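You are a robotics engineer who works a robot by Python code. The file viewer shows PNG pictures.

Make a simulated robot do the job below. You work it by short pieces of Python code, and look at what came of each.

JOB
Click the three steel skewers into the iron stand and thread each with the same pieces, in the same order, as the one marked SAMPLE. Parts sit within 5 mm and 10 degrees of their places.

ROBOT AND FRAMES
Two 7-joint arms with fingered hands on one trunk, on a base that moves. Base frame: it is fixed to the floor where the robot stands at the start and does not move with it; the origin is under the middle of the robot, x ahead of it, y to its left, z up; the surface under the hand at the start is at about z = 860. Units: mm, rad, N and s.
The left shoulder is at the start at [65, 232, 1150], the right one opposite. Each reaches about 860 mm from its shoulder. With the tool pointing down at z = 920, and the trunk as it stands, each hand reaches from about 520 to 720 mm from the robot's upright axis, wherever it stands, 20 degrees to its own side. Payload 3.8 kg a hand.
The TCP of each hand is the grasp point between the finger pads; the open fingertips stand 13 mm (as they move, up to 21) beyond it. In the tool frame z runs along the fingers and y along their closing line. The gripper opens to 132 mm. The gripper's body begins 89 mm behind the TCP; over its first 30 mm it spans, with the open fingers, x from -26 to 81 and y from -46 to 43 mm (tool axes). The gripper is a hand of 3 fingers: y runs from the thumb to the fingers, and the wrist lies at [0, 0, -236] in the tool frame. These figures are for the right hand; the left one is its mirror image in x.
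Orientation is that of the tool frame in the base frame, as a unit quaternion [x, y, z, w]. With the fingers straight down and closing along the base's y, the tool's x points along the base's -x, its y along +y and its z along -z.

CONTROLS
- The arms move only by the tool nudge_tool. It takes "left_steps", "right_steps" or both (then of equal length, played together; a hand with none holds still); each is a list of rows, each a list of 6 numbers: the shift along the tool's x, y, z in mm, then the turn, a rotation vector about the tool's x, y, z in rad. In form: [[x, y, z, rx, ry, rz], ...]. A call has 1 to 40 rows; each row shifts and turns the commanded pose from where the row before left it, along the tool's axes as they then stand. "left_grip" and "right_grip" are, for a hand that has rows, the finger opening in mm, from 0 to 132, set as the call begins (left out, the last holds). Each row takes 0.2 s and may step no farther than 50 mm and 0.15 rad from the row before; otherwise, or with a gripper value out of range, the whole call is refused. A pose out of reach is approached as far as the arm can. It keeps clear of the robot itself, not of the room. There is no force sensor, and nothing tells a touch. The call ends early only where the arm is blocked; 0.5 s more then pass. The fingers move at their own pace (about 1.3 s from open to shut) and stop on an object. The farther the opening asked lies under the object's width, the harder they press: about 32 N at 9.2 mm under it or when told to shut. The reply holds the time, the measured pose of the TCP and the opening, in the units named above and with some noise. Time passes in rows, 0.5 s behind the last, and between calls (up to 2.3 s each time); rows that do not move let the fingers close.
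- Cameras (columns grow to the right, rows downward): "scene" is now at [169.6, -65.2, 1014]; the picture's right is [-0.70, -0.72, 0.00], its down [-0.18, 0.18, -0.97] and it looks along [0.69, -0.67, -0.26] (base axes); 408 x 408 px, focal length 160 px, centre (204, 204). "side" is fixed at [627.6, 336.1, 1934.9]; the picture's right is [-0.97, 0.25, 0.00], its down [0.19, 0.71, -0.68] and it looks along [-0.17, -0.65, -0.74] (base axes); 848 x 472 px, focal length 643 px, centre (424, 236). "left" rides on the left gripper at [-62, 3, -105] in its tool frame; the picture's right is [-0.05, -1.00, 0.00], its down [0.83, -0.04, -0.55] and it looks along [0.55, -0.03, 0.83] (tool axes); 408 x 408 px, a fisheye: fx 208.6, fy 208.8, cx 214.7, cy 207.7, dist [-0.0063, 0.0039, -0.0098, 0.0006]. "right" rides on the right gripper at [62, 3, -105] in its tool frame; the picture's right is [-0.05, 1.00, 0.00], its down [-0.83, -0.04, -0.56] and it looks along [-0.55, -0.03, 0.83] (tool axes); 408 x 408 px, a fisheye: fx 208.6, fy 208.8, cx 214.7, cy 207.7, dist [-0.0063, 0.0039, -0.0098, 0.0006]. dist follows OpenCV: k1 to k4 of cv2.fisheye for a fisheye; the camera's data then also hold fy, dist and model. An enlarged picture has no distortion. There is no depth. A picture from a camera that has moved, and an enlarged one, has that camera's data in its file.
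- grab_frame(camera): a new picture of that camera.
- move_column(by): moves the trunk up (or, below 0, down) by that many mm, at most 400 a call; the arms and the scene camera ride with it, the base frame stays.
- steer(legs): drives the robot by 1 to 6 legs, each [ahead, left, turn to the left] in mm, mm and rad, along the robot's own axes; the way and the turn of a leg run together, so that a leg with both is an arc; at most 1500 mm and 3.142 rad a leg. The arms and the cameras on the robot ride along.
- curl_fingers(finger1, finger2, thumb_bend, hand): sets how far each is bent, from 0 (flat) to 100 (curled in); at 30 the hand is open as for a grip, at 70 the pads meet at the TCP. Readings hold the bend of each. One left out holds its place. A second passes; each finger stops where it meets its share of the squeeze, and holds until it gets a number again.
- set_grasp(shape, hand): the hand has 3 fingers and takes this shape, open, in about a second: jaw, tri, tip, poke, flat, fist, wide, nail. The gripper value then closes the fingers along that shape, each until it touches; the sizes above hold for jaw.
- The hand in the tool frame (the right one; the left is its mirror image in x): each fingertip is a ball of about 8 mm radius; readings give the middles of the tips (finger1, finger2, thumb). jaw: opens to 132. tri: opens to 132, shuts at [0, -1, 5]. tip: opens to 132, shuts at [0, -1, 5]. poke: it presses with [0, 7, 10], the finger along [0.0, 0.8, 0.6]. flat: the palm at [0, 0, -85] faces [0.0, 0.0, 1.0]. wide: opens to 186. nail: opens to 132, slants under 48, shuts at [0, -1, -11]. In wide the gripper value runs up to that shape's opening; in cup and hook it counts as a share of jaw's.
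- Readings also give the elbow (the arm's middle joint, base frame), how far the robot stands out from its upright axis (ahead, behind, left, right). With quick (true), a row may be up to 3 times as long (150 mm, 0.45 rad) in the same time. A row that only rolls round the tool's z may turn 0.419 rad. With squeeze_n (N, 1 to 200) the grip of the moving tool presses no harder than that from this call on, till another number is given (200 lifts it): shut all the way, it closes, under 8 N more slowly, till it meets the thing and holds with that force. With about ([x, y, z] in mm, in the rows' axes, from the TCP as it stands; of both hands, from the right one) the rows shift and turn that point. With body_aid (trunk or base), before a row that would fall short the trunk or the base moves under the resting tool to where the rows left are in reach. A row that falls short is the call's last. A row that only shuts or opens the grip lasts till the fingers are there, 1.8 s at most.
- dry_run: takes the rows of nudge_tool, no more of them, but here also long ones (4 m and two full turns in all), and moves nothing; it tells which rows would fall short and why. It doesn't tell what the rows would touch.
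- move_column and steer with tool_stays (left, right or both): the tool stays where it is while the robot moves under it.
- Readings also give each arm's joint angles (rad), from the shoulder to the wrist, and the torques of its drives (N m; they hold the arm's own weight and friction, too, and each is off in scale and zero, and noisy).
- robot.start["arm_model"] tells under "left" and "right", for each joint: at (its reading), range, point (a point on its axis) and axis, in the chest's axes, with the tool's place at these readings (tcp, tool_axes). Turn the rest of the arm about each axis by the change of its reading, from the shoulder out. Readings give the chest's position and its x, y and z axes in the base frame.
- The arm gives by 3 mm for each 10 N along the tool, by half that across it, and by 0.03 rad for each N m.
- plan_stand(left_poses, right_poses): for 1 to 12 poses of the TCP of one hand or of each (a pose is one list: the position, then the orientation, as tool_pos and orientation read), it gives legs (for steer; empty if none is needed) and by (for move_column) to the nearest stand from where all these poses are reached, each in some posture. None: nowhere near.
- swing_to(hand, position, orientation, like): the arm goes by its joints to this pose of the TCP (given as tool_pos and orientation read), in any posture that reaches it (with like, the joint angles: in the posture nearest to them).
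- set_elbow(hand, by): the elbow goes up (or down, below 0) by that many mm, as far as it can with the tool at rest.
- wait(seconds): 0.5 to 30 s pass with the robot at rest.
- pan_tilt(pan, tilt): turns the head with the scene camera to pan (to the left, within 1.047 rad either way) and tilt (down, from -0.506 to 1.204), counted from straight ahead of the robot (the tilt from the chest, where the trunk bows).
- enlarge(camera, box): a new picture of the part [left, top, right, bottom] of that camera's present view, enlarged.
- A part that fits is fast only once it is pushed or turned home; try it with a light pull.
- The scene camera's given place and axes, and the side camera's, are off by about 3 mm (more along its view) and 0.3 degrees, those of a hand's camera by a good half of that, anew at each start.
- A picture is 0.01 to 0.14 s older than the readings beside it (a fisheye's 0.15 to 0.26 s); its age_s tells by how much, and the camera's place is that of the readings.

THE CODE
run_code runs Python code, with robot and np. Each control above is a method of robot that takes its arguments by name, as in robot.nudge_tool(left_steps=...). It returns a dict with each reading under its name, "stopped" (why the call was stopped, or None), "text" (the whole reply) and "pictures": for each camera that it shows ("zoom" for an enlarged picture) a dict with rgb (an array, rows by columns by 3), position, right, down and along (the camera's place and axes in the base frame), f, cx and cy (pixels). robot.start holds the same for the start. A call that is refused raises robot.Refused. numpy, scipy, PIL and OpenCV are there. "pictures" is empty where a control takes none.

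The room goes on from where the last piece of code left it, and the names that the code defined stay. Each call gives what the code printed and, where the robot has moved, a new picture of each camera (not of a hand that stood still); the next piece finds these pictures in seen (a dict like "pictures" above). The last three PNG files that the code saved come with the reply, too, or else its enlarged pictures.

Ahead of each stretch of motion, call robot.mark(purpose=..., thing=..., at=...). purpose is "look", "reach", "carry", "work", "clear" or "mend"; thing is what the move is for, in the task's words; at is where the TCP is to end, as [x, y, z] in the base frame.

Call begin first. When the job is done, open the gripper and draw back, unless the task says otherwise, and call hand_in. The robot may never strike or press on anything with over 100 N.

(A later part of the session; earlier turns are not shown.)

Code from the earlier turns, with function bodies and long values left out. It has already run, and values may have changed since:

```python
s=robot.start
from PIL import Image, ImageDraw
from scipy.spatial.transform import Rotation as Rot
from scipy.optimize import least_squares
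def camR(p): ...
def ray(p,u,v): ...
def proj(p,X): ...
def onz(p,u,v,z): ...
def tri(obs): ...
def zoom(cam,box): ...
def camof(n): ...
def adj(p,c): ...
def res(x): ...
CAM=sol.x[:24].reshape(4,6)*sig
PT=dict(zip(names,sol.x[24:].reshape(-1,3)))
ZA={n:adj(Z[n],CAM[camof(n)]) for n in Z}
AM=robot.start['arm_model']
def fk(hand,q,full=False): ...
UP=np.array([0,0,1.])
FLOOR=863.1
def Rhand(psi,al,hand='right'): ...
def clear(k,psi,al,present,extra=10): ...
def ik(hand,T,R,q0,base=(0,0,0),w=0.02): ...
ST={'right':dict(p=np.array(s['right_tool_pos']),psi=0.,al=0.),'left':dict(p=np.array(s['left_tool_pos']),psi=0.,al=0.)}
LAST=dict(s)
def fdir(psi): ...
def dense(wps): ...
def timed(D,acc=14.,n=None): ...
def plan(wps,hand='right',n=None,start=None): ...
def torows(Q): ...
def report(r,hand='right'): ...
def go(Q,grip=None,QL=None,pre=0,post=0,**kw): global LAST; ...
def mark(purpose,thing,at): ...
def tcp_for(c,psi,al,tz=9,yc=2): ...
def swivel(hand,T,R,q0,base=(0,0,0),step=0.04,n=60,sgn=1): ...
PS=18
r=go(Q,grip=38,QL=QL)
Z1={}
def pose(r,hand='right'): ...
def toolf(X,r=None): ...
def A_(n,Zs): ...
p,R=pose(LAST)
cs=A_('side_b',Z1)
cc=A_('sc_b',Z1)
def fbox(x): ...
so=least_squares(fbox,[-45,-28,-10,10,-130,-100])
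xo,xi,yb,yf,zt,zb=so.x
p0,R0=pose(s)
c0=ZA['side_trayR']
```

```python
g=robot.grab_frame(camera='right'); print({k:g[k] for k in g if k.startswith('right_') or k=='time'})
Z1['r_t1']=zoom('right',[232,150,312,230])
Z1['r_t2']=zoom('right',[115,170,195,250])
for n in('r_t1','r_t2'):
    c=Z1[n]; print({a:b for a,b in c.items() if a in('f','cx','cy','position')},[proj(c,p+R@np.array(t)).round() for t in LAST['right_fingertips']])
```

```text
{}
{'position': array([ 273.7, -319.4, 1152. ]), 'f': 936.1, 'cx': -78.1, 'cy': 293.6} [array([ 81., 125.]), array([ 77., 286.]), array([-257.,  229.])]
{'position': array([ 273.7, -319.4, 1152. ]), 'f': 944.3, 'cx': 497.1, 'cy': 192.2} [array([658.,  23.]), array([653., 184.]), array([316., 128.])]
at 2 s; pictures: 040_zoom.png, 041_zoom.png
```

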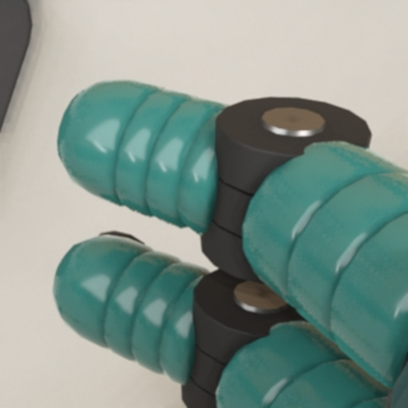

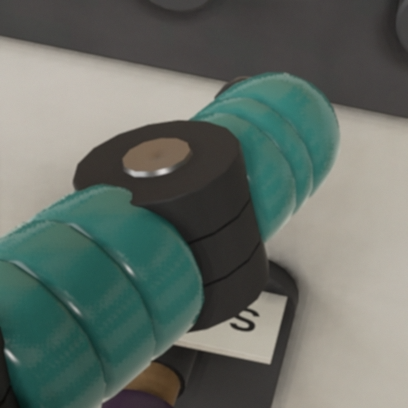

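```python
AL=27
for k,z in[('baseA',898.5),('baseB',898.5),('baseC',898.5),('S1',905),('S2',905),('S3',905)]:
    for psi in(10,18,26):
        q,e,pts,mg=ik('right',tcp_for([*PT[k][:2],z],psi,AL,tz=4),Rhand(psi,AL),[1.2,1.1,-0.5,2.3,-1.87,1.6,2.4]); print(k,psi,q,'e %.0f mg %.2f'%(e,mg),pts[3].round())
```

```text
baseA 10 [ 1.26  0.94 -0.77  2.23 -2.2   1.71  2.74] e 0 mg 0.27 [ 309. -426. 1029.]
baseA 18 [ 1.25  1.   -0.77  2.23 -2.14  1.61  2.59] e 0 mg 0.28 [ 301. -439. 1037.]
baseA 26 [ 1.24  1.05 -0.76  2.22 -2.08  1.51  2.43] e 0 mg 0.29 [ 294. -451. 1045.]
baseB 10 [ 1.25  1.01 -0.75  2.11 -2.16  1.6   2.6 ] e 0 mg 0.41 [ 300. -442. 1040.]
baseB 18 [ 1.25  1.06 -0.75  2.1  -2.1   1.5   2.45] e 0 mg 0.41 [ 293. -453. 1049.]
baseB 26 [ 1.24  1.1  -0.75  2.08 -2.03  1.42  2.28] e 0 mg 0.43 [ 286. -462. 1055.]
baseC 10 [ 1.27  1.05 -0.75  1.96 -2.12  1.5   2.46] e 0 mg 0.51 [ 297. -451. 1051.]
baseC 18 [ 1.26  1.09 -0.75  1.95 -2.05  1.42  2.3 ] e 0 mg 0.56 [ 290. -460. 1058.]
baseC 26 [ 1.25  1.12 -0.74  1.93 -1.98  1.36  2.12] e 0 mg 0.59 [ 285. -466. 1061.]
S1 10 [ 0.17  1.4   0.27  2.4  -1.91  1.39  2.23] e 0 mg 0.11 [  80. -560. 1065.]
S1 18 [ 0.15  1.36  0.32  2.36 -1.85  1.38  2.02] e 0 mg 0.15 [  73. -558. 1054.]
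S1 26 [ 0.15  1.32  0.35  2.32 -1.79  1.39  1.82] e 0 mg 0.19 [  70. -556. 1042.]
S2 10 [-0.07  1.21  0.61  2.3  -1.85  1.46  1.89] e 0 mg 0.22 [  16. -551. 1025.]
S2 18 [-0.06  1.19  0.63  2.25 -1.78  1.46  1.69] e 0 mg 0.26 [  16. -549. 1019.]
S2 26 [-0.05  1.19  0.63  2.2  -1.71  1.47  1.51] e 0 mg 0.31 [  18. -548. 1016.]
S3 10 [-0.18  1.11  0.81  2.14 -1.78  1.49  1.59] e 0 mg 0.38 [ -21. -541. 1011.]
S3 18 [-0.17  1.12  0.81  2.08 -1.71  1.5   1.41] e 0 mg 0.43 [ -18. -542. 1012.]
S3 26 [-0.16  1.13  0.8   2.02 -1.64  1.51  1.24] e 0 mg 0.49 [ -14. -544. 1015.]
at 2 s; pictures: none, as the robot has not moved
```

```python
def ikz(hand,T,R,q0,ez,base=(0,0,0)):
    m=AM[hand]; rg=np.array(m['range']); Rb=Rot.from_euler('z',base[2]).as_matrix(); b=np.array([base[0],base[1],base[3] if len(base)>3 else 0])
    Tl=Rb.T@(np.array(T)-b); Rl=Rb.T@R; q0=np.clip(np.array(q0,float),rg[:,0]+.02,rg[:,1]-.02)
    def f(q):
        t,r,pts,_=fk(hand,q,True)
        return np.r_[(t-Tl)/300,Rot.from_matrix(r@Rl.T).as_rotvec(),(pts[3][2]+b[2]-ez)/3000,0.001*(q-q0)]
    q=least_squares(f,q0,bounds=(rg[:,0],rg[:,1]),max_nfev=60).x
    t,r,pts,axs=fk(hand,q,True)
    err=np.linalg.norm(Tl-t)+300*np.linalg.norm(Rot.from_matrix(Rl@r.T).as_rotvec())
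    return q,err,pts@Rb.T+b,np.min(np.minimum(q-rg[:,0],rg[:,1]-q))
gA=tcp_for([*PT['baseA'][:2],884.8+13.7],PS,AL,tz=4)
preA=gA-38*fdir(PS)+30*UP
qa,e,pts,mg=ikz('right',preA,Rhand(PS,AL),[1.6,1.2,-1.1,2.3,-1.85,1.4,2.7],1160); print(qa,e,mg,pts[3])
for t in np.linspace(0,1,7):
    T,R,pts,_=fk('right',np.array(LAST['right_joint angles'])*(1-t)+qa*t,True); print(T.round(),R[:,2],pts[3].round())
assert e<2 and mg>0.08
mark('reach','first steel skewer',preA)
r=robot.swing_to(hand='right',position=[float(x) for x in preA],orientation=[float(x) for x in Rot.from_matrix(Rhand(PS,AL)).as_quat()],like=[float(x) for x in qa])
LAST=r; ST['right']=dict(p=preA.copy(),psi=PS,al=AL); report(r); print(r['right_bend'],r['chest position'])
```

```text
[ 1.66  1.27 -1.19  2.39 -1.96  1.34  2.82] 0.0002459097314239907 0.12348530749710473 [ 292.73 -466.69 1159.99]
[ 341. -321. 1050.] [ 0.07 -0.   -1.  ] [  92. -508. 1299.]
[ 361. -333. 1023.] [ 0.13  0.03 -0.99] [  99. -532. 1256.]
[ 383. -323.  993.] [ 0.19  0.07 -0.98] [ 122. -544. 1215.]
[ 406. -294.  967.] [ 0.24  0.09 -0.97] [ 157. -543. 1182.]
[ 426. -249.  948.] [ 0.29  0.11 -0.95] [ 201. -530. 1160.]
[ 440. -195.  937.] [ 0.35  0.13 -0.93] [ 248. -504. 1152.]
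[ 445. -139.  932.] [ 0.43  0.14 -0.89] [ 293. -467. 1160.]
t 5.0 stop None pos [445.7, -138.6, 931.8] err [ 0.24  0.77 -0.26] rot [-0.14  0.17 -0.28] gap 39.1
   q [1.609, 1.253, -1.129, 2.391, -1.97, 1.384, 2.813] elbow [293.3, -466.6, 1147.5] tips [[12.1, 27.4, 5.0], [-11.9, 26.8, 5.4], [-0.1, -27.7, 4.0]]
[59.0, 59.0, 58.0] [22.9, -0.7, 1128.3]
at 5 s; pictures: scene, right, side
```

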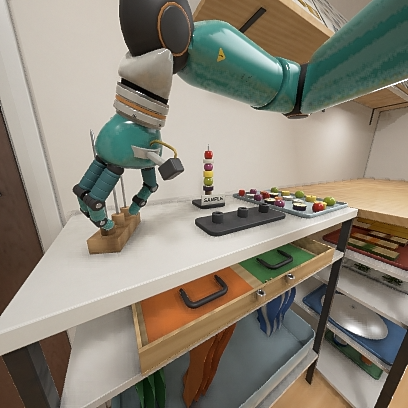

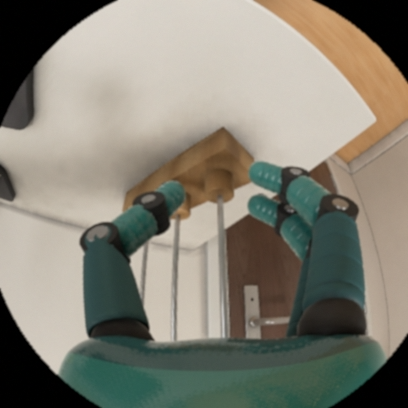

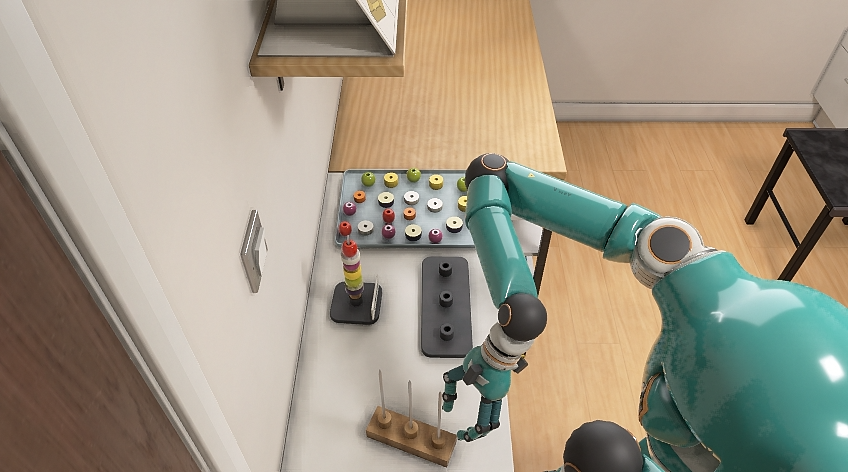

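```python
def cadj(c,cam):
    return adj(c,CAM[0]) if cam=='side' else adj(c,CAM[1]) if cam=='scene' else c
def zat(cam,X,half,full=None):
    c=(full or seen)[cam]; u,v=proj(c,X); H,W=c['rgb'].shape[:2]; hx=half*W/H
    u=min(max(u,hx),W-hx); v=min(max(v,half),H-half)
    return cadj(zoom(cam,[u-hx,v-half,u+hx,v+half]),cam)
def circ(c,r,n=48): 
    a=np.linspace(0,2*np.pi,n+1); return np.array(c)+r*np.c_[np.cos(a),np.sin(a),0*a]
def ball(cam,X,r):
    d=X-cam['position']; d=d/np.linalg.norm(d); a=np.cross(d,[0.1,0.2,1]); a/=np.linalg.norm(a); b=np.cross(d,a); t=np.linspace(0,2*np.pi,33)
    return X+r*(np.outer(np.cos(t),a)+np.outer(np.sin(t),b))
def show(c,name,curves=(),tips=True,sc=2,dots=True):
    im=Image.fromarray(c['rgb']).resize((c['rgb'].shape[1]*sc,c['rgb'].shape[0]*sc),Image.BICUBIC); d=ImageDraw.Draw(im)
    cv=[(x,(0,0,255)) for x in curves]
    if tips:
        p,R=pose(LAST); cv+=[(ball(c,p+R@np.array(t),7.5),(255,0,0)) for t in LAST['right_fingertips']]
    for X,col in cv:
        uv=np.atleast_2d(proj(c,X))*sc
        for u,v in uv: d.ellipse([u-1.2,v-1.2,u+1.2,v+1.2],fill=col)
    im.save(name+'.png')
def collar(xy,zb,ax=UP):
    b=np.array([xy[0],xy[1],zb]); return [circ(b,12),circ(b+20.5*ax,12),b+np.outer(np.linspace(20.5,176.6,40),ax)]
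X=np.array([*PT['baseA'][:2],905.])
cv=collar(PT['baseA'],884.8)+collar(PT['baseB'],884.8)+collar(PT['baseC'],884.8)
Z2={'r':zat('right',X,60),'sc':zat('scene',X+[-15,0,10],40),'side':zat('side',X+[-30,0,70],62)}
for k in Z2: show(Z2[k],'o_'+k,cv,sc=2 if k!='side' else 1)
```

```text
at 5 s; pictures: o_r.png, o_sc.png, o_side.png
```

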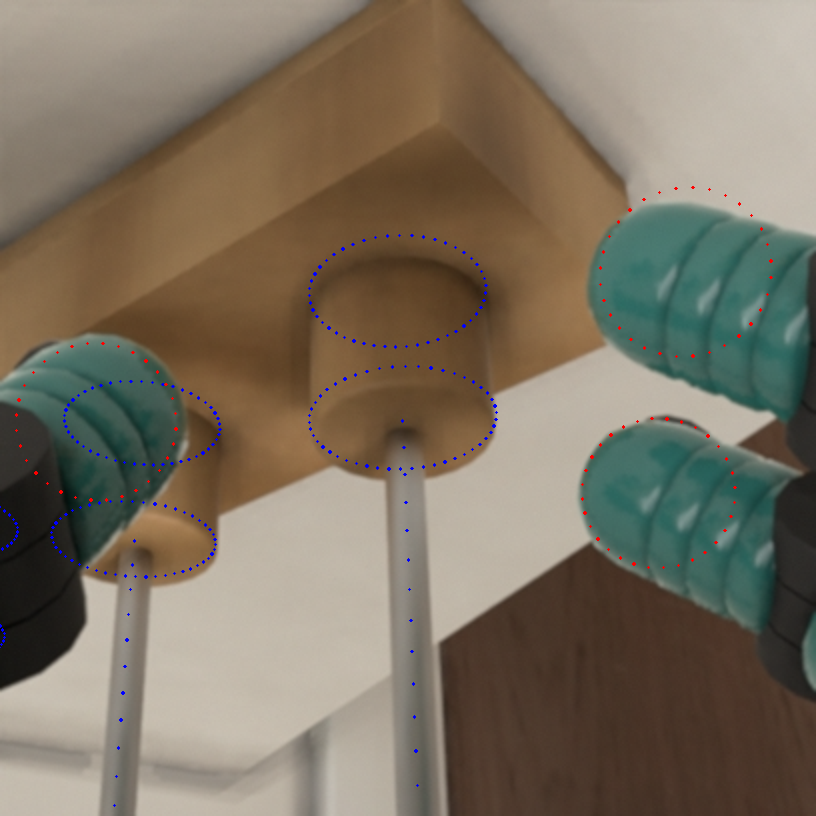

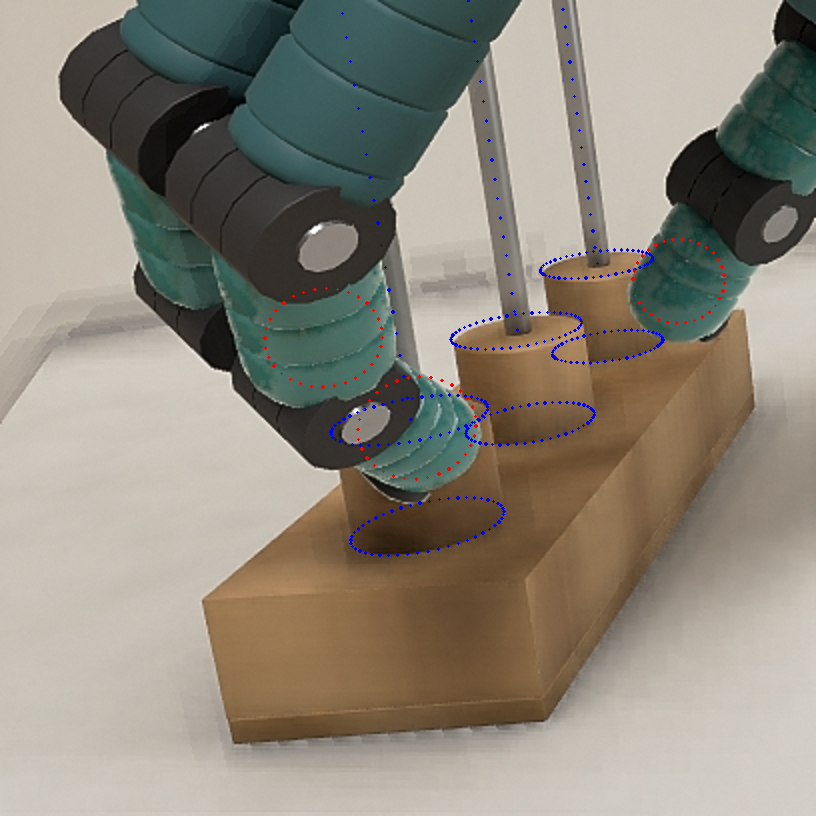

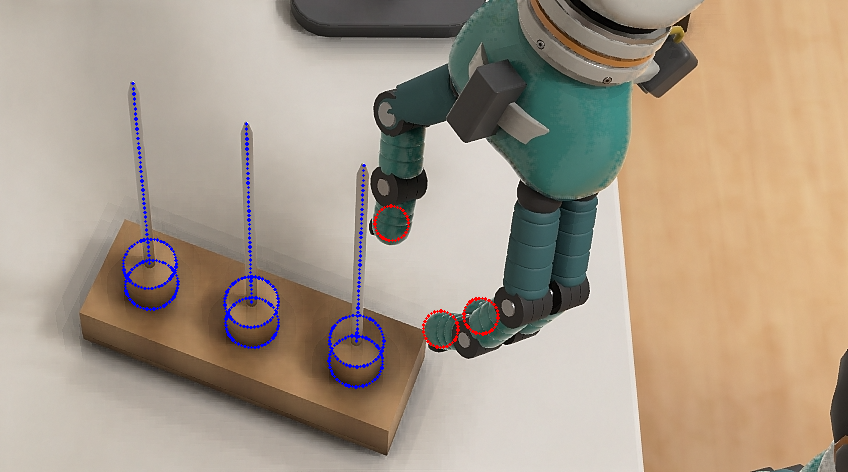

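```python
DZ=1.9
for k in PT: PT[k]=PT[k]+[0,0,DZ]
CAM[0,2]+=DZ; CAM[1,2]+=DZ; FLOOR+=DZ
BLK=884.8+DZ; SOCK=891.6+DZ
gA=tcp_for([*PT['baseA'][:2],BLK+13.9],PS,AL,tz=4,yc=1.5)
Q=plan([(gA,PS,AL,0,16)])
print(robot.dry_run(right_steps=torows(Q))['text'][:200])
mark('reach','first steel skewer',gA)
r=go(Q)
def hold(n=1): st=ST['right']; return np.tile(np.r_[st['p'],st['psi'],st['al']],(n+1,1))
err=np.array(r['right_tool_pos'])-gA
if not r['stopped'] and np.abs(err).max()<2:
    r=go(hold(),grip=0,squeeze_n=30); print(r['right_bend'])
```

```text
every row is in reach
right fingertips at the last pose, as now bent (base frame): [[465.0, -104.0, 894.0], [485.0, -97.0, 905.0], [492.0, -153.0, 901.0]]
4 rows t 6.1 stop None pos [480.0, -127.7, 904.4] err [-1.45 -0.54  0.24] rot [-0.06  0.18 -0.14] gap 39.1
   q [1.569, 1.166, -1.164, 2.251, -2.044, 1.344, 2.752] elbow [311.1, -453.1, 1125.4] tips [[12.1, 27.4, 5.0], [-11.9, 26.8, 5.4], [-0.1, -27.7, 4.0]]
1 rows t 7.8 stop None pos [480.3, -127.8, 904.8] err [-1.15 -0.64  0.64] rot [ 0.06  0.32 -0.22] gap 20.8
   q [1.569, 1.166, -1.162, 2.25, -2.042, 1.344, 2.752] elbow [313.5, -450.7, 1127.6] tips [[11.9, 22.4, 2.8], [-11.3, 15.9, 3.6], [0.0, -10.1, 0.8]]
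[62.0, 65.0, 67.0]
at 8 s; pictures: scene, right, side
```

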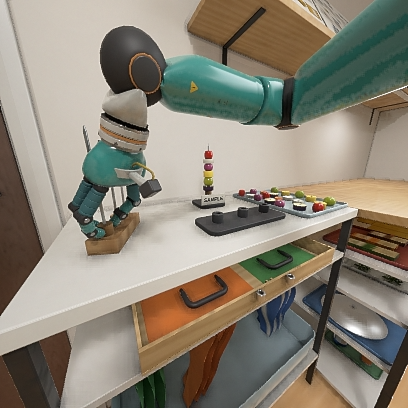

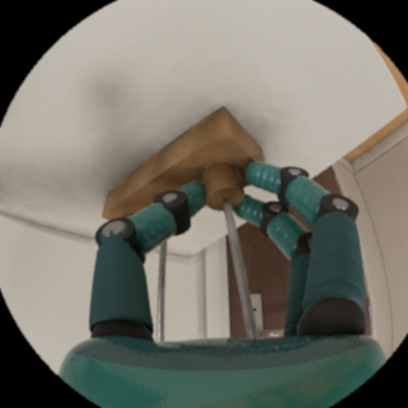

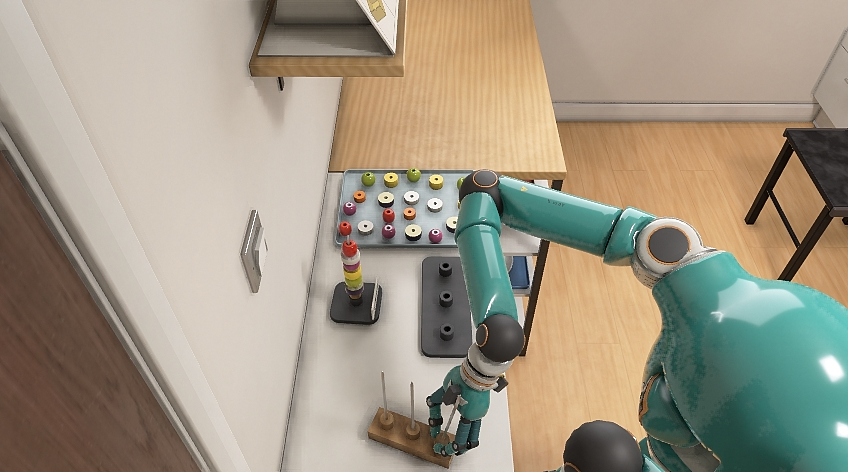

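```python
X=np.array([*PT['baseA'][:2],905.])
cv=collar(PT['baseA'],BLK)+collar(PT['baseB'],BLK)+collar(PT['baseC'],BLK)
Z3={'r':zat('right',X,75),'sc':zat('scene',X+[-5,0,45],70),'side':zat('side',X+[10,-20,70],55)}
for k in Z3: show(Z3[k],'o_'+k,cv,sc=2 if k!='side' else 1)
print(LAST['right_joint torques'])
```

```text
[11.89, 4.45, 5.42, 0.43, -0.15, -0.06, -0.13]
at 8 s; pictures: o_r.png, o_sc.png, o_side.png
```

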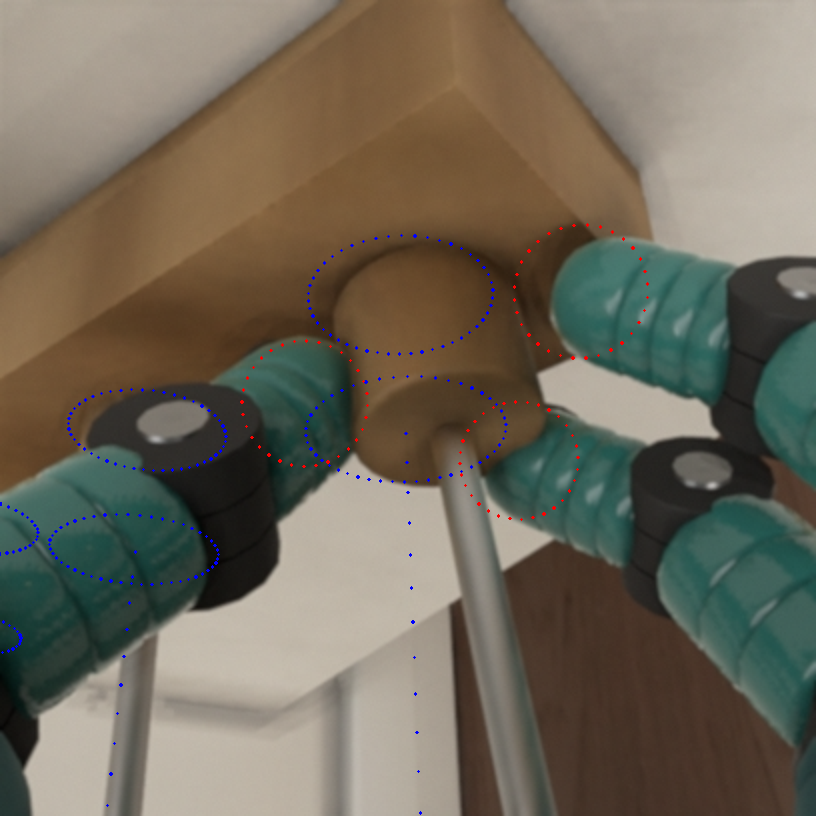

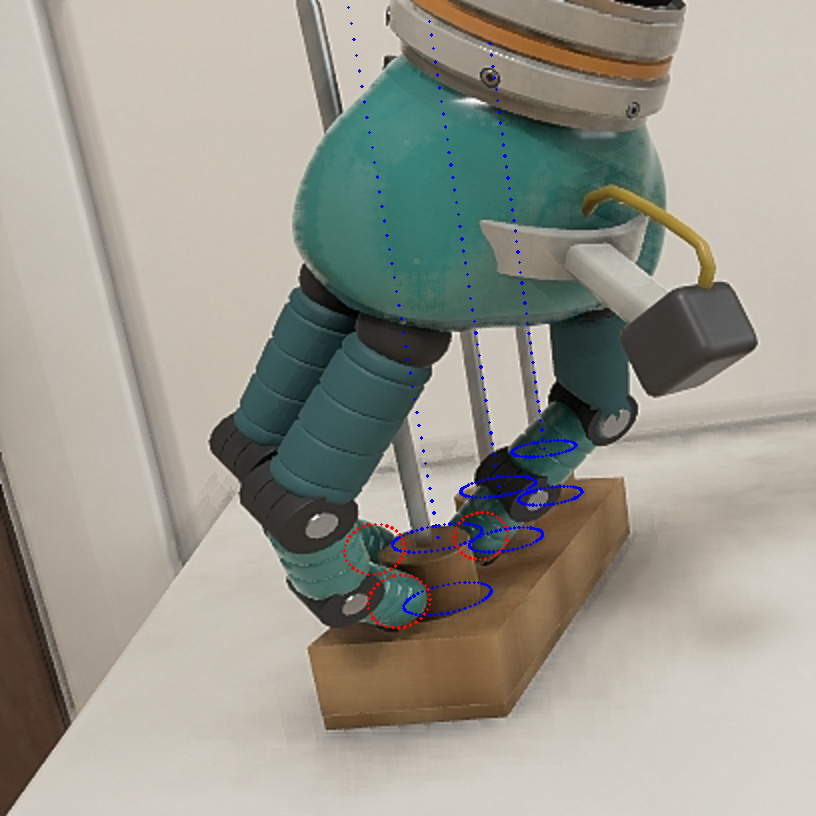

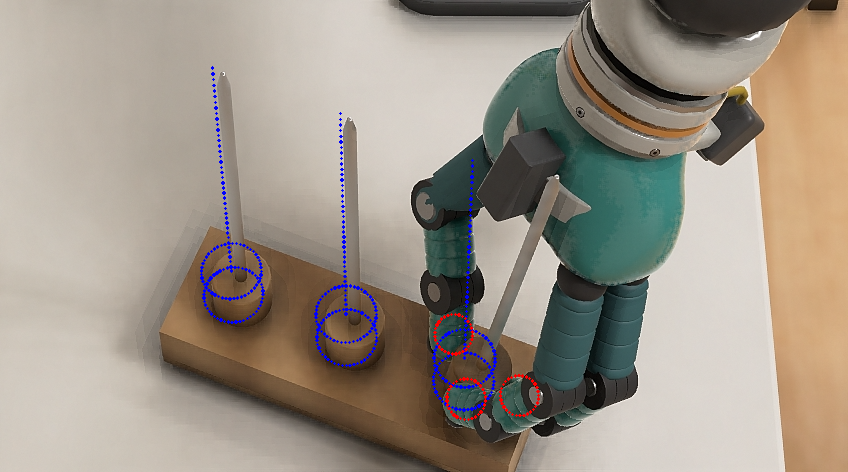

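```python
r=robot.wait(seconds=0.5); LAST=r; report(r); print(r['right_bend'])
for cam in('right','scene','side'): seen[cam]=robot.grab_frame(camera=cam)['pictures'][cam]
Z3={'r':zat('right',X,75),'sc':zat('scene',X+[-5,0,5],34),'side':zat('side',X+[10,-20,70],55)}
for k in Z3: show(Z3[k],'o_'+k,cv,sc=2 if k!='side' else 1)
```

```text
t 8.3 stop None pos [480.2, -127.8, 904.8] err [-1.25 -0.64  0.64] rot [-0.03  0.19 -0.25] gap 20.8
   q [1.571, 1.166, -1.162, 2.251, -2.042, 1.344, 2.752] elbow [313.5, -450.7, 1127.6] tips [[11.9, 22.4, 2.8], [-11.3, 15.9, 3.6], [0.0, -10.1, 0.8]]
[62.0, 66.0, 67.0]
at 8 s; pictures: scene, side, o_r.png, o_sc.png, o_side.png
```

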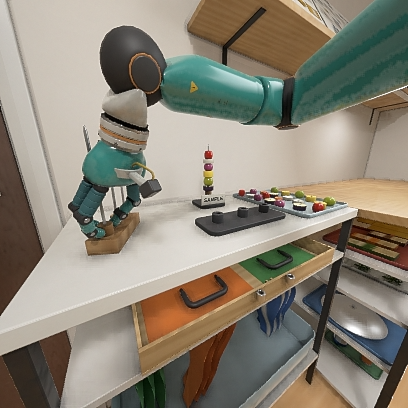

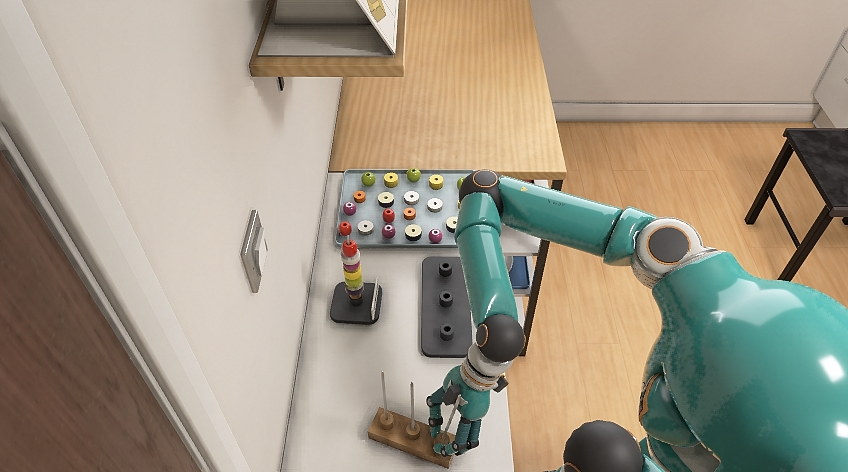

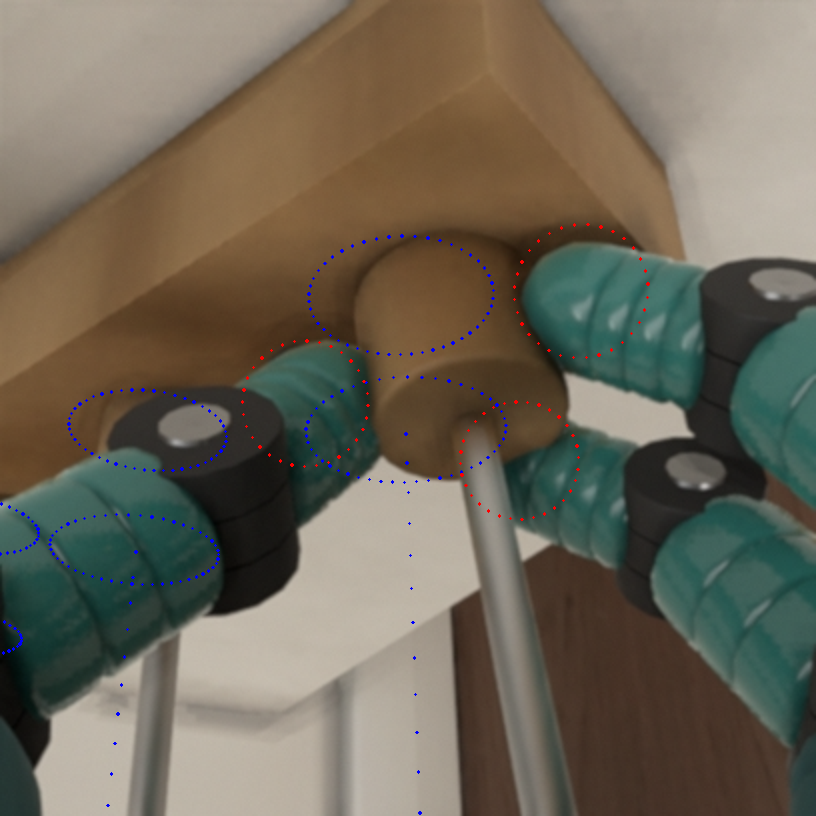

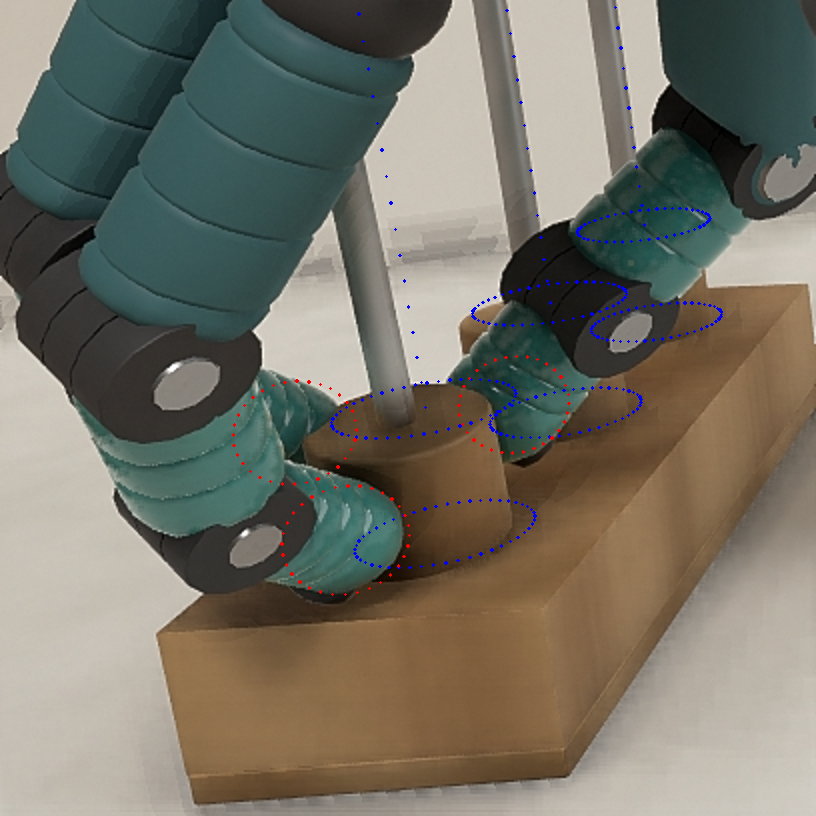

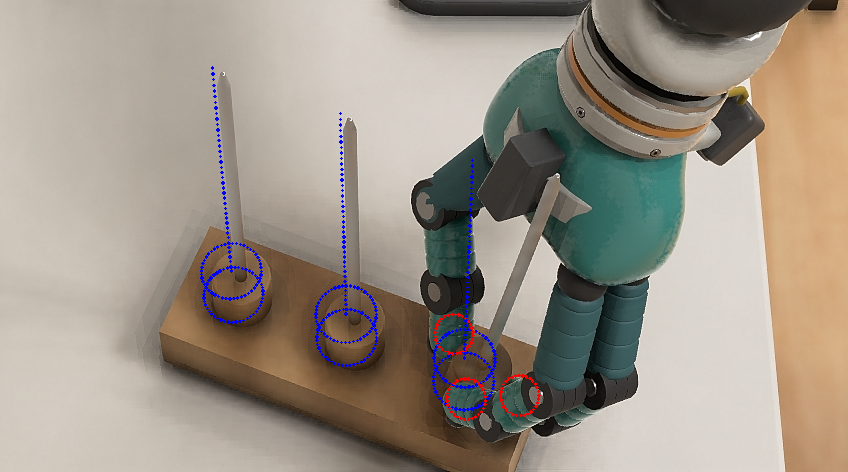

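```python
def rodfit(lines,points,x0,L=156.1):
    """x = collar-top centre (3), tilt (2). lines: (cam,u,v) on rod axis; points: (cam,u,v,height above collar top)"""
    def ax(x): a=np.array([x[3],x[4],1.]); return a/np.linalg.norm(a)
    def f(x):
        a=ax(x); r=[]
        for c,u,v in lines:
            o,d=ray(c,u,v); n=np.cross(d,a); n/=np.linalg.norm(n); r.append((x[:3]-o)@n)
        for c,u,v,h in points:
            o,d=ray(c,u,v); w=x[:3]+a*h-o; r+=list(w-d*(w@d))
        return np.array(r)
    so=least_squares(f,np.r_[x0,0,0]); return so.x[:3],ax(so.x),so.fun
c,a,e=rodfit([(Z3['r'],552/2,810/2),(Z3['sc'],350/2,205/2),(Z3['side'],497,335)],[(Z3['r'],474/2,420/2,0),(Z3['sc'],397/2,420/2,0),(Z3['side'],554,177,156.1)],PT['baseA'])
p,R=pose(LAST); print(c,a,'tilt',np.degrees(np.arccos(a[2])),e); print('tool',toolf(c),a@R)
for t in LAST['right_fingertips']:
    w=p+R@np.array(t)-c; print('tip height rel collar top',w@a,'radial',np.linalg.norm(w-a*(w@a)))
for k,u,v in[('baseB',355,319),('baseC',240,275)]: print(k,onz(Z3['side'],u,v,PT[k][2])-PT[k])
for k,u,v in[('tipB',349,118),('tipC',223,72)]: print(k,onz(Z3['side'],u,v,PT[k][2])-PT[k])
print('kNR',tri([(Z3['r'],489/2,73/2),(Z3['sc'],546/2,608/2)])[0]-PT['kNR'])
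```

```text
[ 474.96 -119.54  909.08] [-0.11  0.05  0.99] tilt 7.2357590502673155 [ 0.43 -0.11  0.36  0.02 -0.19 -0.09  0.08  0.21  0.12 -0.    0.05 -0.03]
tool [ 0.27  9.47 -4.93] [-0.36  0.09 -0.93]
tip height rel collar top -10.305059964940222 radial 15.999288410975513
tip height rel collar top -3.149296300757462 radial 15.432898355755166
tip height rel collar top -6.886487718347903 radial 19.196969687381646
baseB [-2.94  3.   -0.  ]
baseC [-3.02  2.64 -0.  ]
tipB [-2.42  2.98  0.  ]
tipC [-3.47  3.05  0.  ]
kNR [-3.02  3.64  0.93]
at 8 s; pictures: none, as the robot has not moved
```

```python
def Rh(psi,al,be=0): return Rot.from_euler('z',psi,degrees=True).as_matrix()@Rot.from_euler('x',be,degrees=True).as_matrix()@Rhand(0,al)
CUR=np.r_[ST['right']['p'],PS,AL,0.]
def dense(wps):
    W=[np.array(w[0],float) for w in wps]; out=[np.r_[W[0],wps[1][2]]]; cur=W[0]
    def line(a,b,v):
        n=max(2,int(np.linalg.norm((b-a)*[1,1,1,5,5,5])/0.5))
        for t in np.linspace(0,1,n)[1:]: out.append(np.r_[a+(b-a)*t,v])
    for i in range(1,len(W)):
        v=wps[i][2]
        if i==len(W)-1 or wps[i][1]==0: line(cur,W[i],v); cur=W[i]; continue
        l1=np.linalg.norm((W[i]-W[i-1])[:3]); l2=np.linalg.norm((W[i+1]-W[i])[:3]); r=wps[i][1]
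        ra,rb=(r,r) if np.isscalar(r) else r
        nr=0 if i+1==len(W)-1 else (wps[i+1][1] if np.isscalar(wps[i+1][1]) else wps[i+1][1][0])
        r1=min(ra,np.linalg.norm((W[i]-cur)[:3])); r2=min(rb,l2*max(0.5,1-nr/l2))
        a=W[i]+(W[i-1]-W[i])*r1/l1; b=W[i]+(W[i+1]-W[i])*r2/l2
        line(cur,a,v)
        for t in np.linspace(0,1,int(2*(r1+r2))+3)[1:]: out.append(np.r_[(1-t)**2*a+2*t*(1-t)*W[i]+t*t*b,v+(wps[i+1][2]-v)*t])
        cur=b
    return np.array(out)
def timed(D,acc=14.,n=None):
    d=np.diff(D[:,:6],axis=0); ds=np.maximum(np.linalg.norm(d[:,:3],axis=1),np.radians(np.linalg.norm(d[:,3:],axis=1))*330)
    keep=np.r_[True,ds>1e-6]; D=D[keep]; ds=ds[ds>1e-6]; v=D[:,6].copy(); v[0]=min(v[0],2.); v[-1]=min(v[-1],1.5)
    for i in range(1,len(v)): v[i]=min(v[i],np.sqrt(v[i-1]**2+2*acc*ds[i-1]))
    for i in range(len(v)-2,-1,-1): v[i]=min(v[i],np.sqrt(v[i+1]**2+2*acc*ds[i]))
    t=np.r_[0,np.cumsum(ds/((v[1:]+v[:-1])/2))]; N=n or max(1,int(np.ceil(t[-1])))
    return np.array([np.interp(np.linspace(0,t[-1],N+1),t,D[:,j]) for j in range(6)]).T
def plan(wps,start=None,n=None): return timed(dense([(CUR if start is None else start,0,45)]+list(wps)),n=n)
def torows(Q):
    rows=[]
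    for a,b in zip(Q[:-1],Q[1:]):
        Ra=Rh(*a[3:]);Rb=Rh(*b[3:])
        rows.append([float(x) for x in np.r_[Ra.T@(b[:3]-a[:3]),Rot.from_matrix(Ra.T@Rb).as_rotvec()]])
    return rows
def report(r):
    Rm=Rot.from_quat(r['right_orientation']).as_matrix()
    print('t %.1f'%r['time'],'stop',r['stopped'],'pos',r['right_tool_pos'],'err',np.array(r['right_tool_pos'])-CUR[:3],'rot',np.degrees(Rot.from_matrix(Rm@Rh(*CUR[3:]).T).as_rotvec()),'gap',r['right_finger_gap'])
    print('   q',r['right_joint angles'],'elbow',r['right_elbow'],'tips',r['right_fingertips'],'tq',r['right_joint torques'])
def go(Q,grip=None,pre=0,post=0,check=True,**kw):
    global LAST,CUR
    rows=[[0.]*6]*pre+torows(Q)+[[0.]*6]*post; a=dict(right_steps=rows,**kw)
    if check and len(Q)>2:
        t=robot.dry_run(right_steps=rows)['text']
        assert t.startswith('every row is in reach'),t
    if grip is not None: a['right_grip']=float(grip)
    r=robot.nudge_tool(**a); LAST=r; CUR=Q[-1].copy()
    print(len(rows),'rows',end=' '); report(r)
    assert not r['stopped'],r['text'][:700]
    return r
def hold(n=1): return np.tile(CUR,(n+1,1))
def dP(P,d): return np.array(P,float)+np.r_[d,0,0,0]
def upright(at,psi): return np.array([psi,np.degrees(np.arctan2(-at[0],-at[2])),np.degrees(np.arcsin(at[1]))])
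def place(ct,ang,X): return np.r_[np.array(X)-Rh(*ang)@ct,ang]
ct=toolf(c); at=a@R; ang=upright(at,PS); print(ang)
foot=c-40*a; foot_t=toolf(foot); off=CUR[:3]-p
P1=place(foot_t,ang,foot+off+3*UP); P2=dP(P1,36*UP)
Q=plan([(P1,(3,6),14),(P2,0,14)]); print(Q)
mark('carry','first steel skewer',P2[:3])
r=go(Q)
```

```text
[18.   21.45  4.89]
[[ 481.45 -127.16  904.16   18.     27.      0.  ]
 [ 482.11 -127.45  904.54   18.     26.1     0.8 ]
 [ 483.27 -127.96  905.21   18.     24.52    2.18]
 [ 484.44 -128.47  906.5    18.     22.95    3.57]
 [ 485.54 -128.95  911.83   18.     21.46    4.88]
 [ 485.54 -128.96  923.91   18.     21.45    4.89]
 [ 485.54 -128.96  935.98   18.     21.45    4.89]
 [ 485.54 -128.96  942.48   18.     21.45    4.89]]
7 rows t 9.9 stop None pos [484.3, -129.7, 942.5] err [-1.24 -0.74  0.02] rot [-0.01 -0.35  0.01] gap 20.7
   q [1.642, 1.206, -1.101, 2.157, -1.78, 1.335, 2.628] elbow [308.6, -450.9, 1149.6] tips [[11.9, 22.4, 2.8], [-11.6, 15.9, 3.3], [0.2, -10.5, 2.4]] tq [13.05, 5.04, 6.69, -1.0, -0.19, -0.21, -0.15]
at 10 s; pictures: scene, right, side
```

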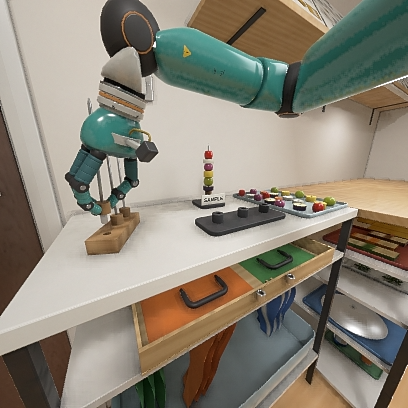

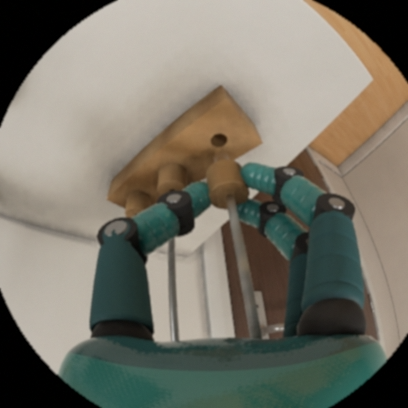

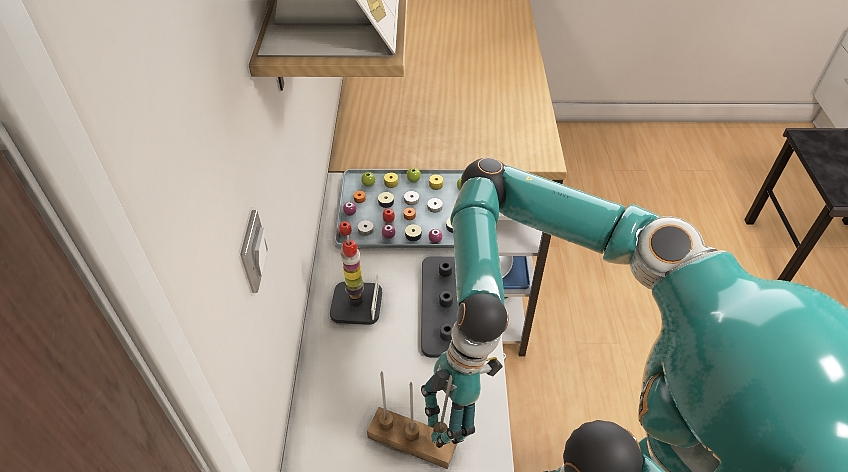

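```python
def circa(c,r,a,n=40):
    e1=np.cross(a,[0,1,0]); e1/=np.linalg.norm(e1); e2=np.cross(a,e1); t=np.linspace(0,2*np.pi,n+1)
    return np.array(c)+r*(np.outer(np.cos(t),e1)+np.outer(np.sin(t),e2))
STUB=18
def skew(c,a): return [circa(c,12,a),circa(c-20.5*a,12,a),circa(c-(20.5+STUB)*a,5,a,20),c+np.outer(np.linspace(0,156.1,30),a)]
p,R=pose(LAST); c=p+R@ct; a=R@at
Z4={'r':zat('right',c-15*a,65),'sc':zat('scene',c-20*a,34),'side':zat('side',c+60*a,45)}
for k in Z4: show(Z4[k],'o_'+k,skew(c,a),sc=2 if k!='side' else 1,tips=False)
```

```text
at 10 s; pictures: o_r.png, o_sc.png, o_side.png
```

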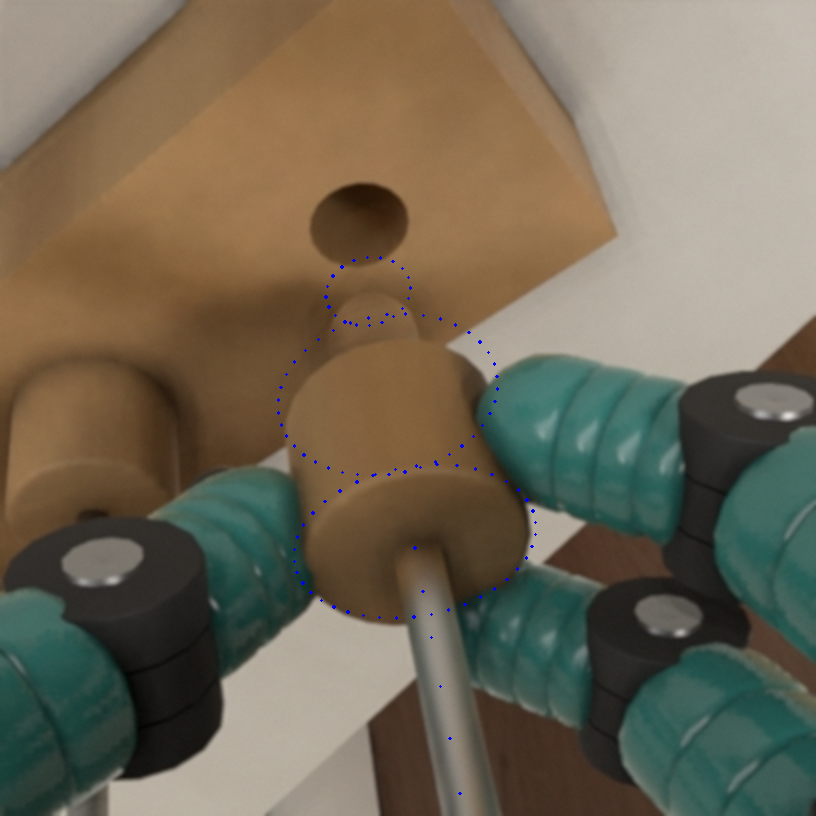

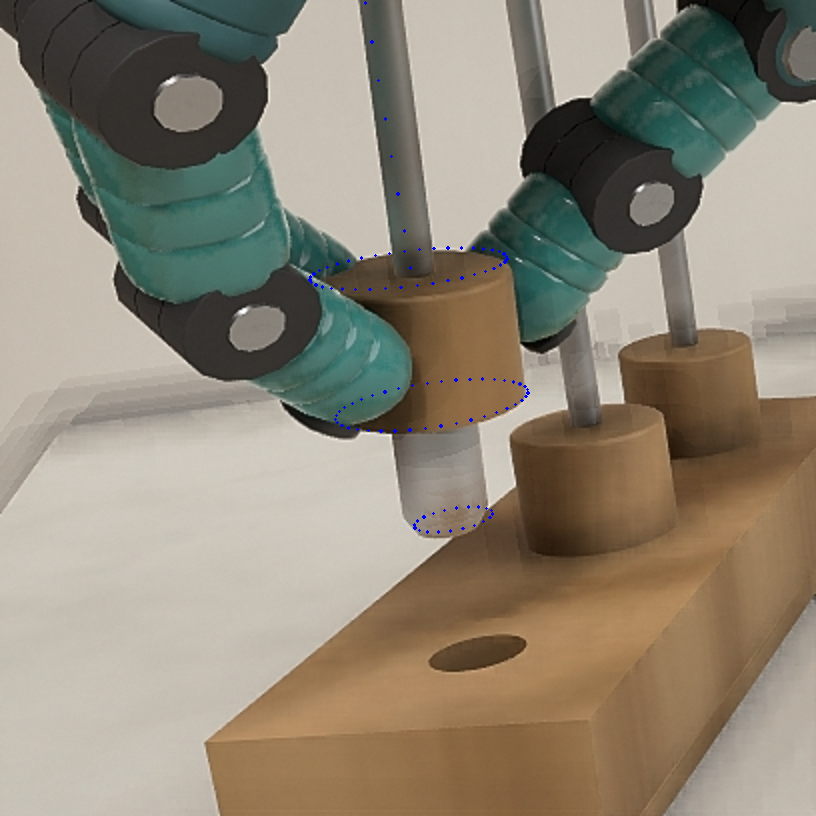

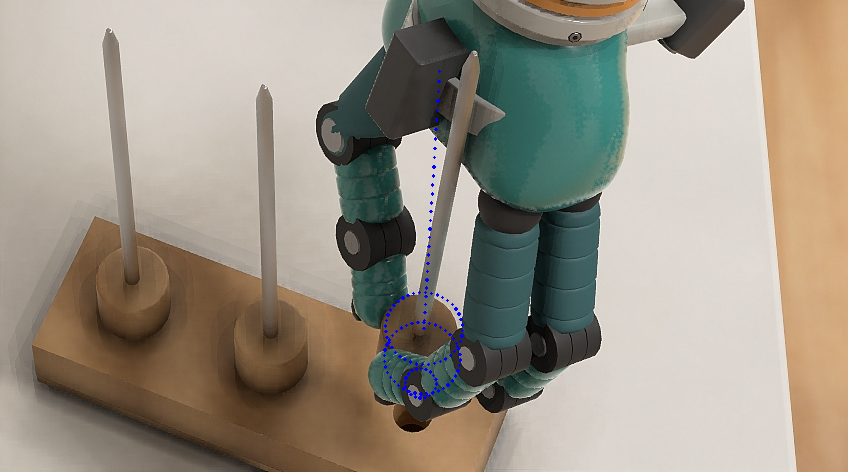

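```python
c,a,e=rodfit([(Z4['r'],471/2,810/2),(Z4['sc'],380/2,3/2),(Z4['side'],432,287)],[(Z4['r'],421/2,548/2,0),(Z4['sc'],413/2,273/2,0),(Z4['sc'],447/2,528/2,-38.5),(Z4['side'],473,52,156.1)],c)
print(c,a,'tilt',np.degrees(np.arccos(a[2])),e); ct=toolf(c); at=a@R; print(ct,at)
for t in LAST['right_fingertips']:
    w=p+R@np.array(t)-c; print('tip height rel collar top',w@a,'radial',np.linalg.norm(w-a*(w@a)))
ang=upright(at,12); print(ang)
Ph=place(ct-38.5*at,ang,PT['S3']+7*UP); print(Ph)
mid=dP(Ph,18*UP)
Q=plan([(mid,(40,14),45),(Ph,0,14)]); print(Q.round(0))
mark('carry','first steel skewer',Ph[:3])
r=go(Q,post=1)
```

```text
[ 478.96 -121.68  946.97] [-0.07 -0.03  1.  ] tilt 4.404483509426883 [ 0.25 -0.1   0.25 -0.44 -0.53 -0.82  0.    0.11 -0.08  0.4   0.34  0.98  0.13  0.09 -0.08]
[ 1.04  9.62 -4.38] [-0.3   0.08 -0.95]
tip height rel collar top -9.040296261471775 radial 15.85097036939725
tip height rel collar top -3.0445875326580847 radial 15.777903707085915
tip height rel collar top -7.816021287373954 radial 19.756309378928282
[12.   17.37  4.6 ]
[ 367.95 -504.8   934.36   12.     17.37    4.6 ]
[[ 486. -129.  942.   18.   21.    5.]
 [ 483. -137.  943.   18.   21.    5.]
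 [ 476. -159.  943.   18.   21.    5.]
 [ 465. -194.  944.   17.   21.    5.]
 [ 452. -237.  945.   16.   20.    5.]
 [ 438. -280.  946.   16.   20.    5.]
 [ 425. -322.  948.   15.   19.    5.]
 [ 412. -365.  949.   14.   19.    5.]
 [ 398. -408.  950.   14.   18.    5.]
 [ 385. -450.  951.   13.   18.    5.]
 [ 374. -485.  951.   12.   18.    5.]
 [ 368. -504.  943.   12.   17.    5.]
 [ 368. -505.  934.   12.   17.    5.]]
13 rows t 12.7 stop None pos [367.0, -504.8, 933.9] err [-0.95  0.   -0.46] rot [-0.18  0.08  0.19] gap 18.9
   q [1.316, 2.244, -1.346, 2.011, -1.058, 0.869, 1.346] elbow [24.8, -525.0, 1272.0] tips [[12.2, 20.5, 3.0], [-11.4, 13.4, 4.0], [0.0, -10.5, 1.8]] tq [2.41, 8.06, 6.22, -2.17, 0.09, -0.3, -0.1]
at 13 s; pictures: scene, right, side
```

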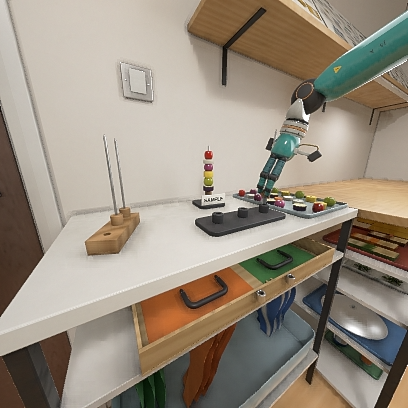

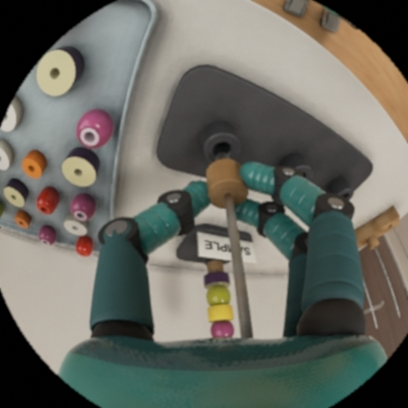

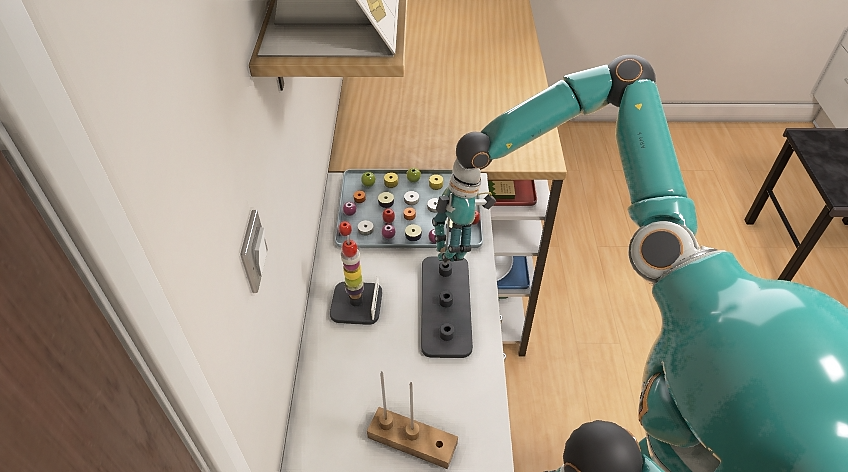

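```python
def sock(k): return [circ(PT[k],6.5,24),circ(PT[k],12.5,32)]
p,R=pose(LAST); c=p+R@ct; a=R@at
Z5={'r':zat('right',c-25*a,50),'sc':zat('scene',c-5*a,22),'side':zat('side',c+50*a,42)}
for k in Z5: show(Z5[k],'o_'+k,skew(c,a)+sock('S3'),sc=2 if k!='side' else 1,tips=False)
```

```text
at 13 s; pictures: o_r.png, o_sc.png, o_side.png
```

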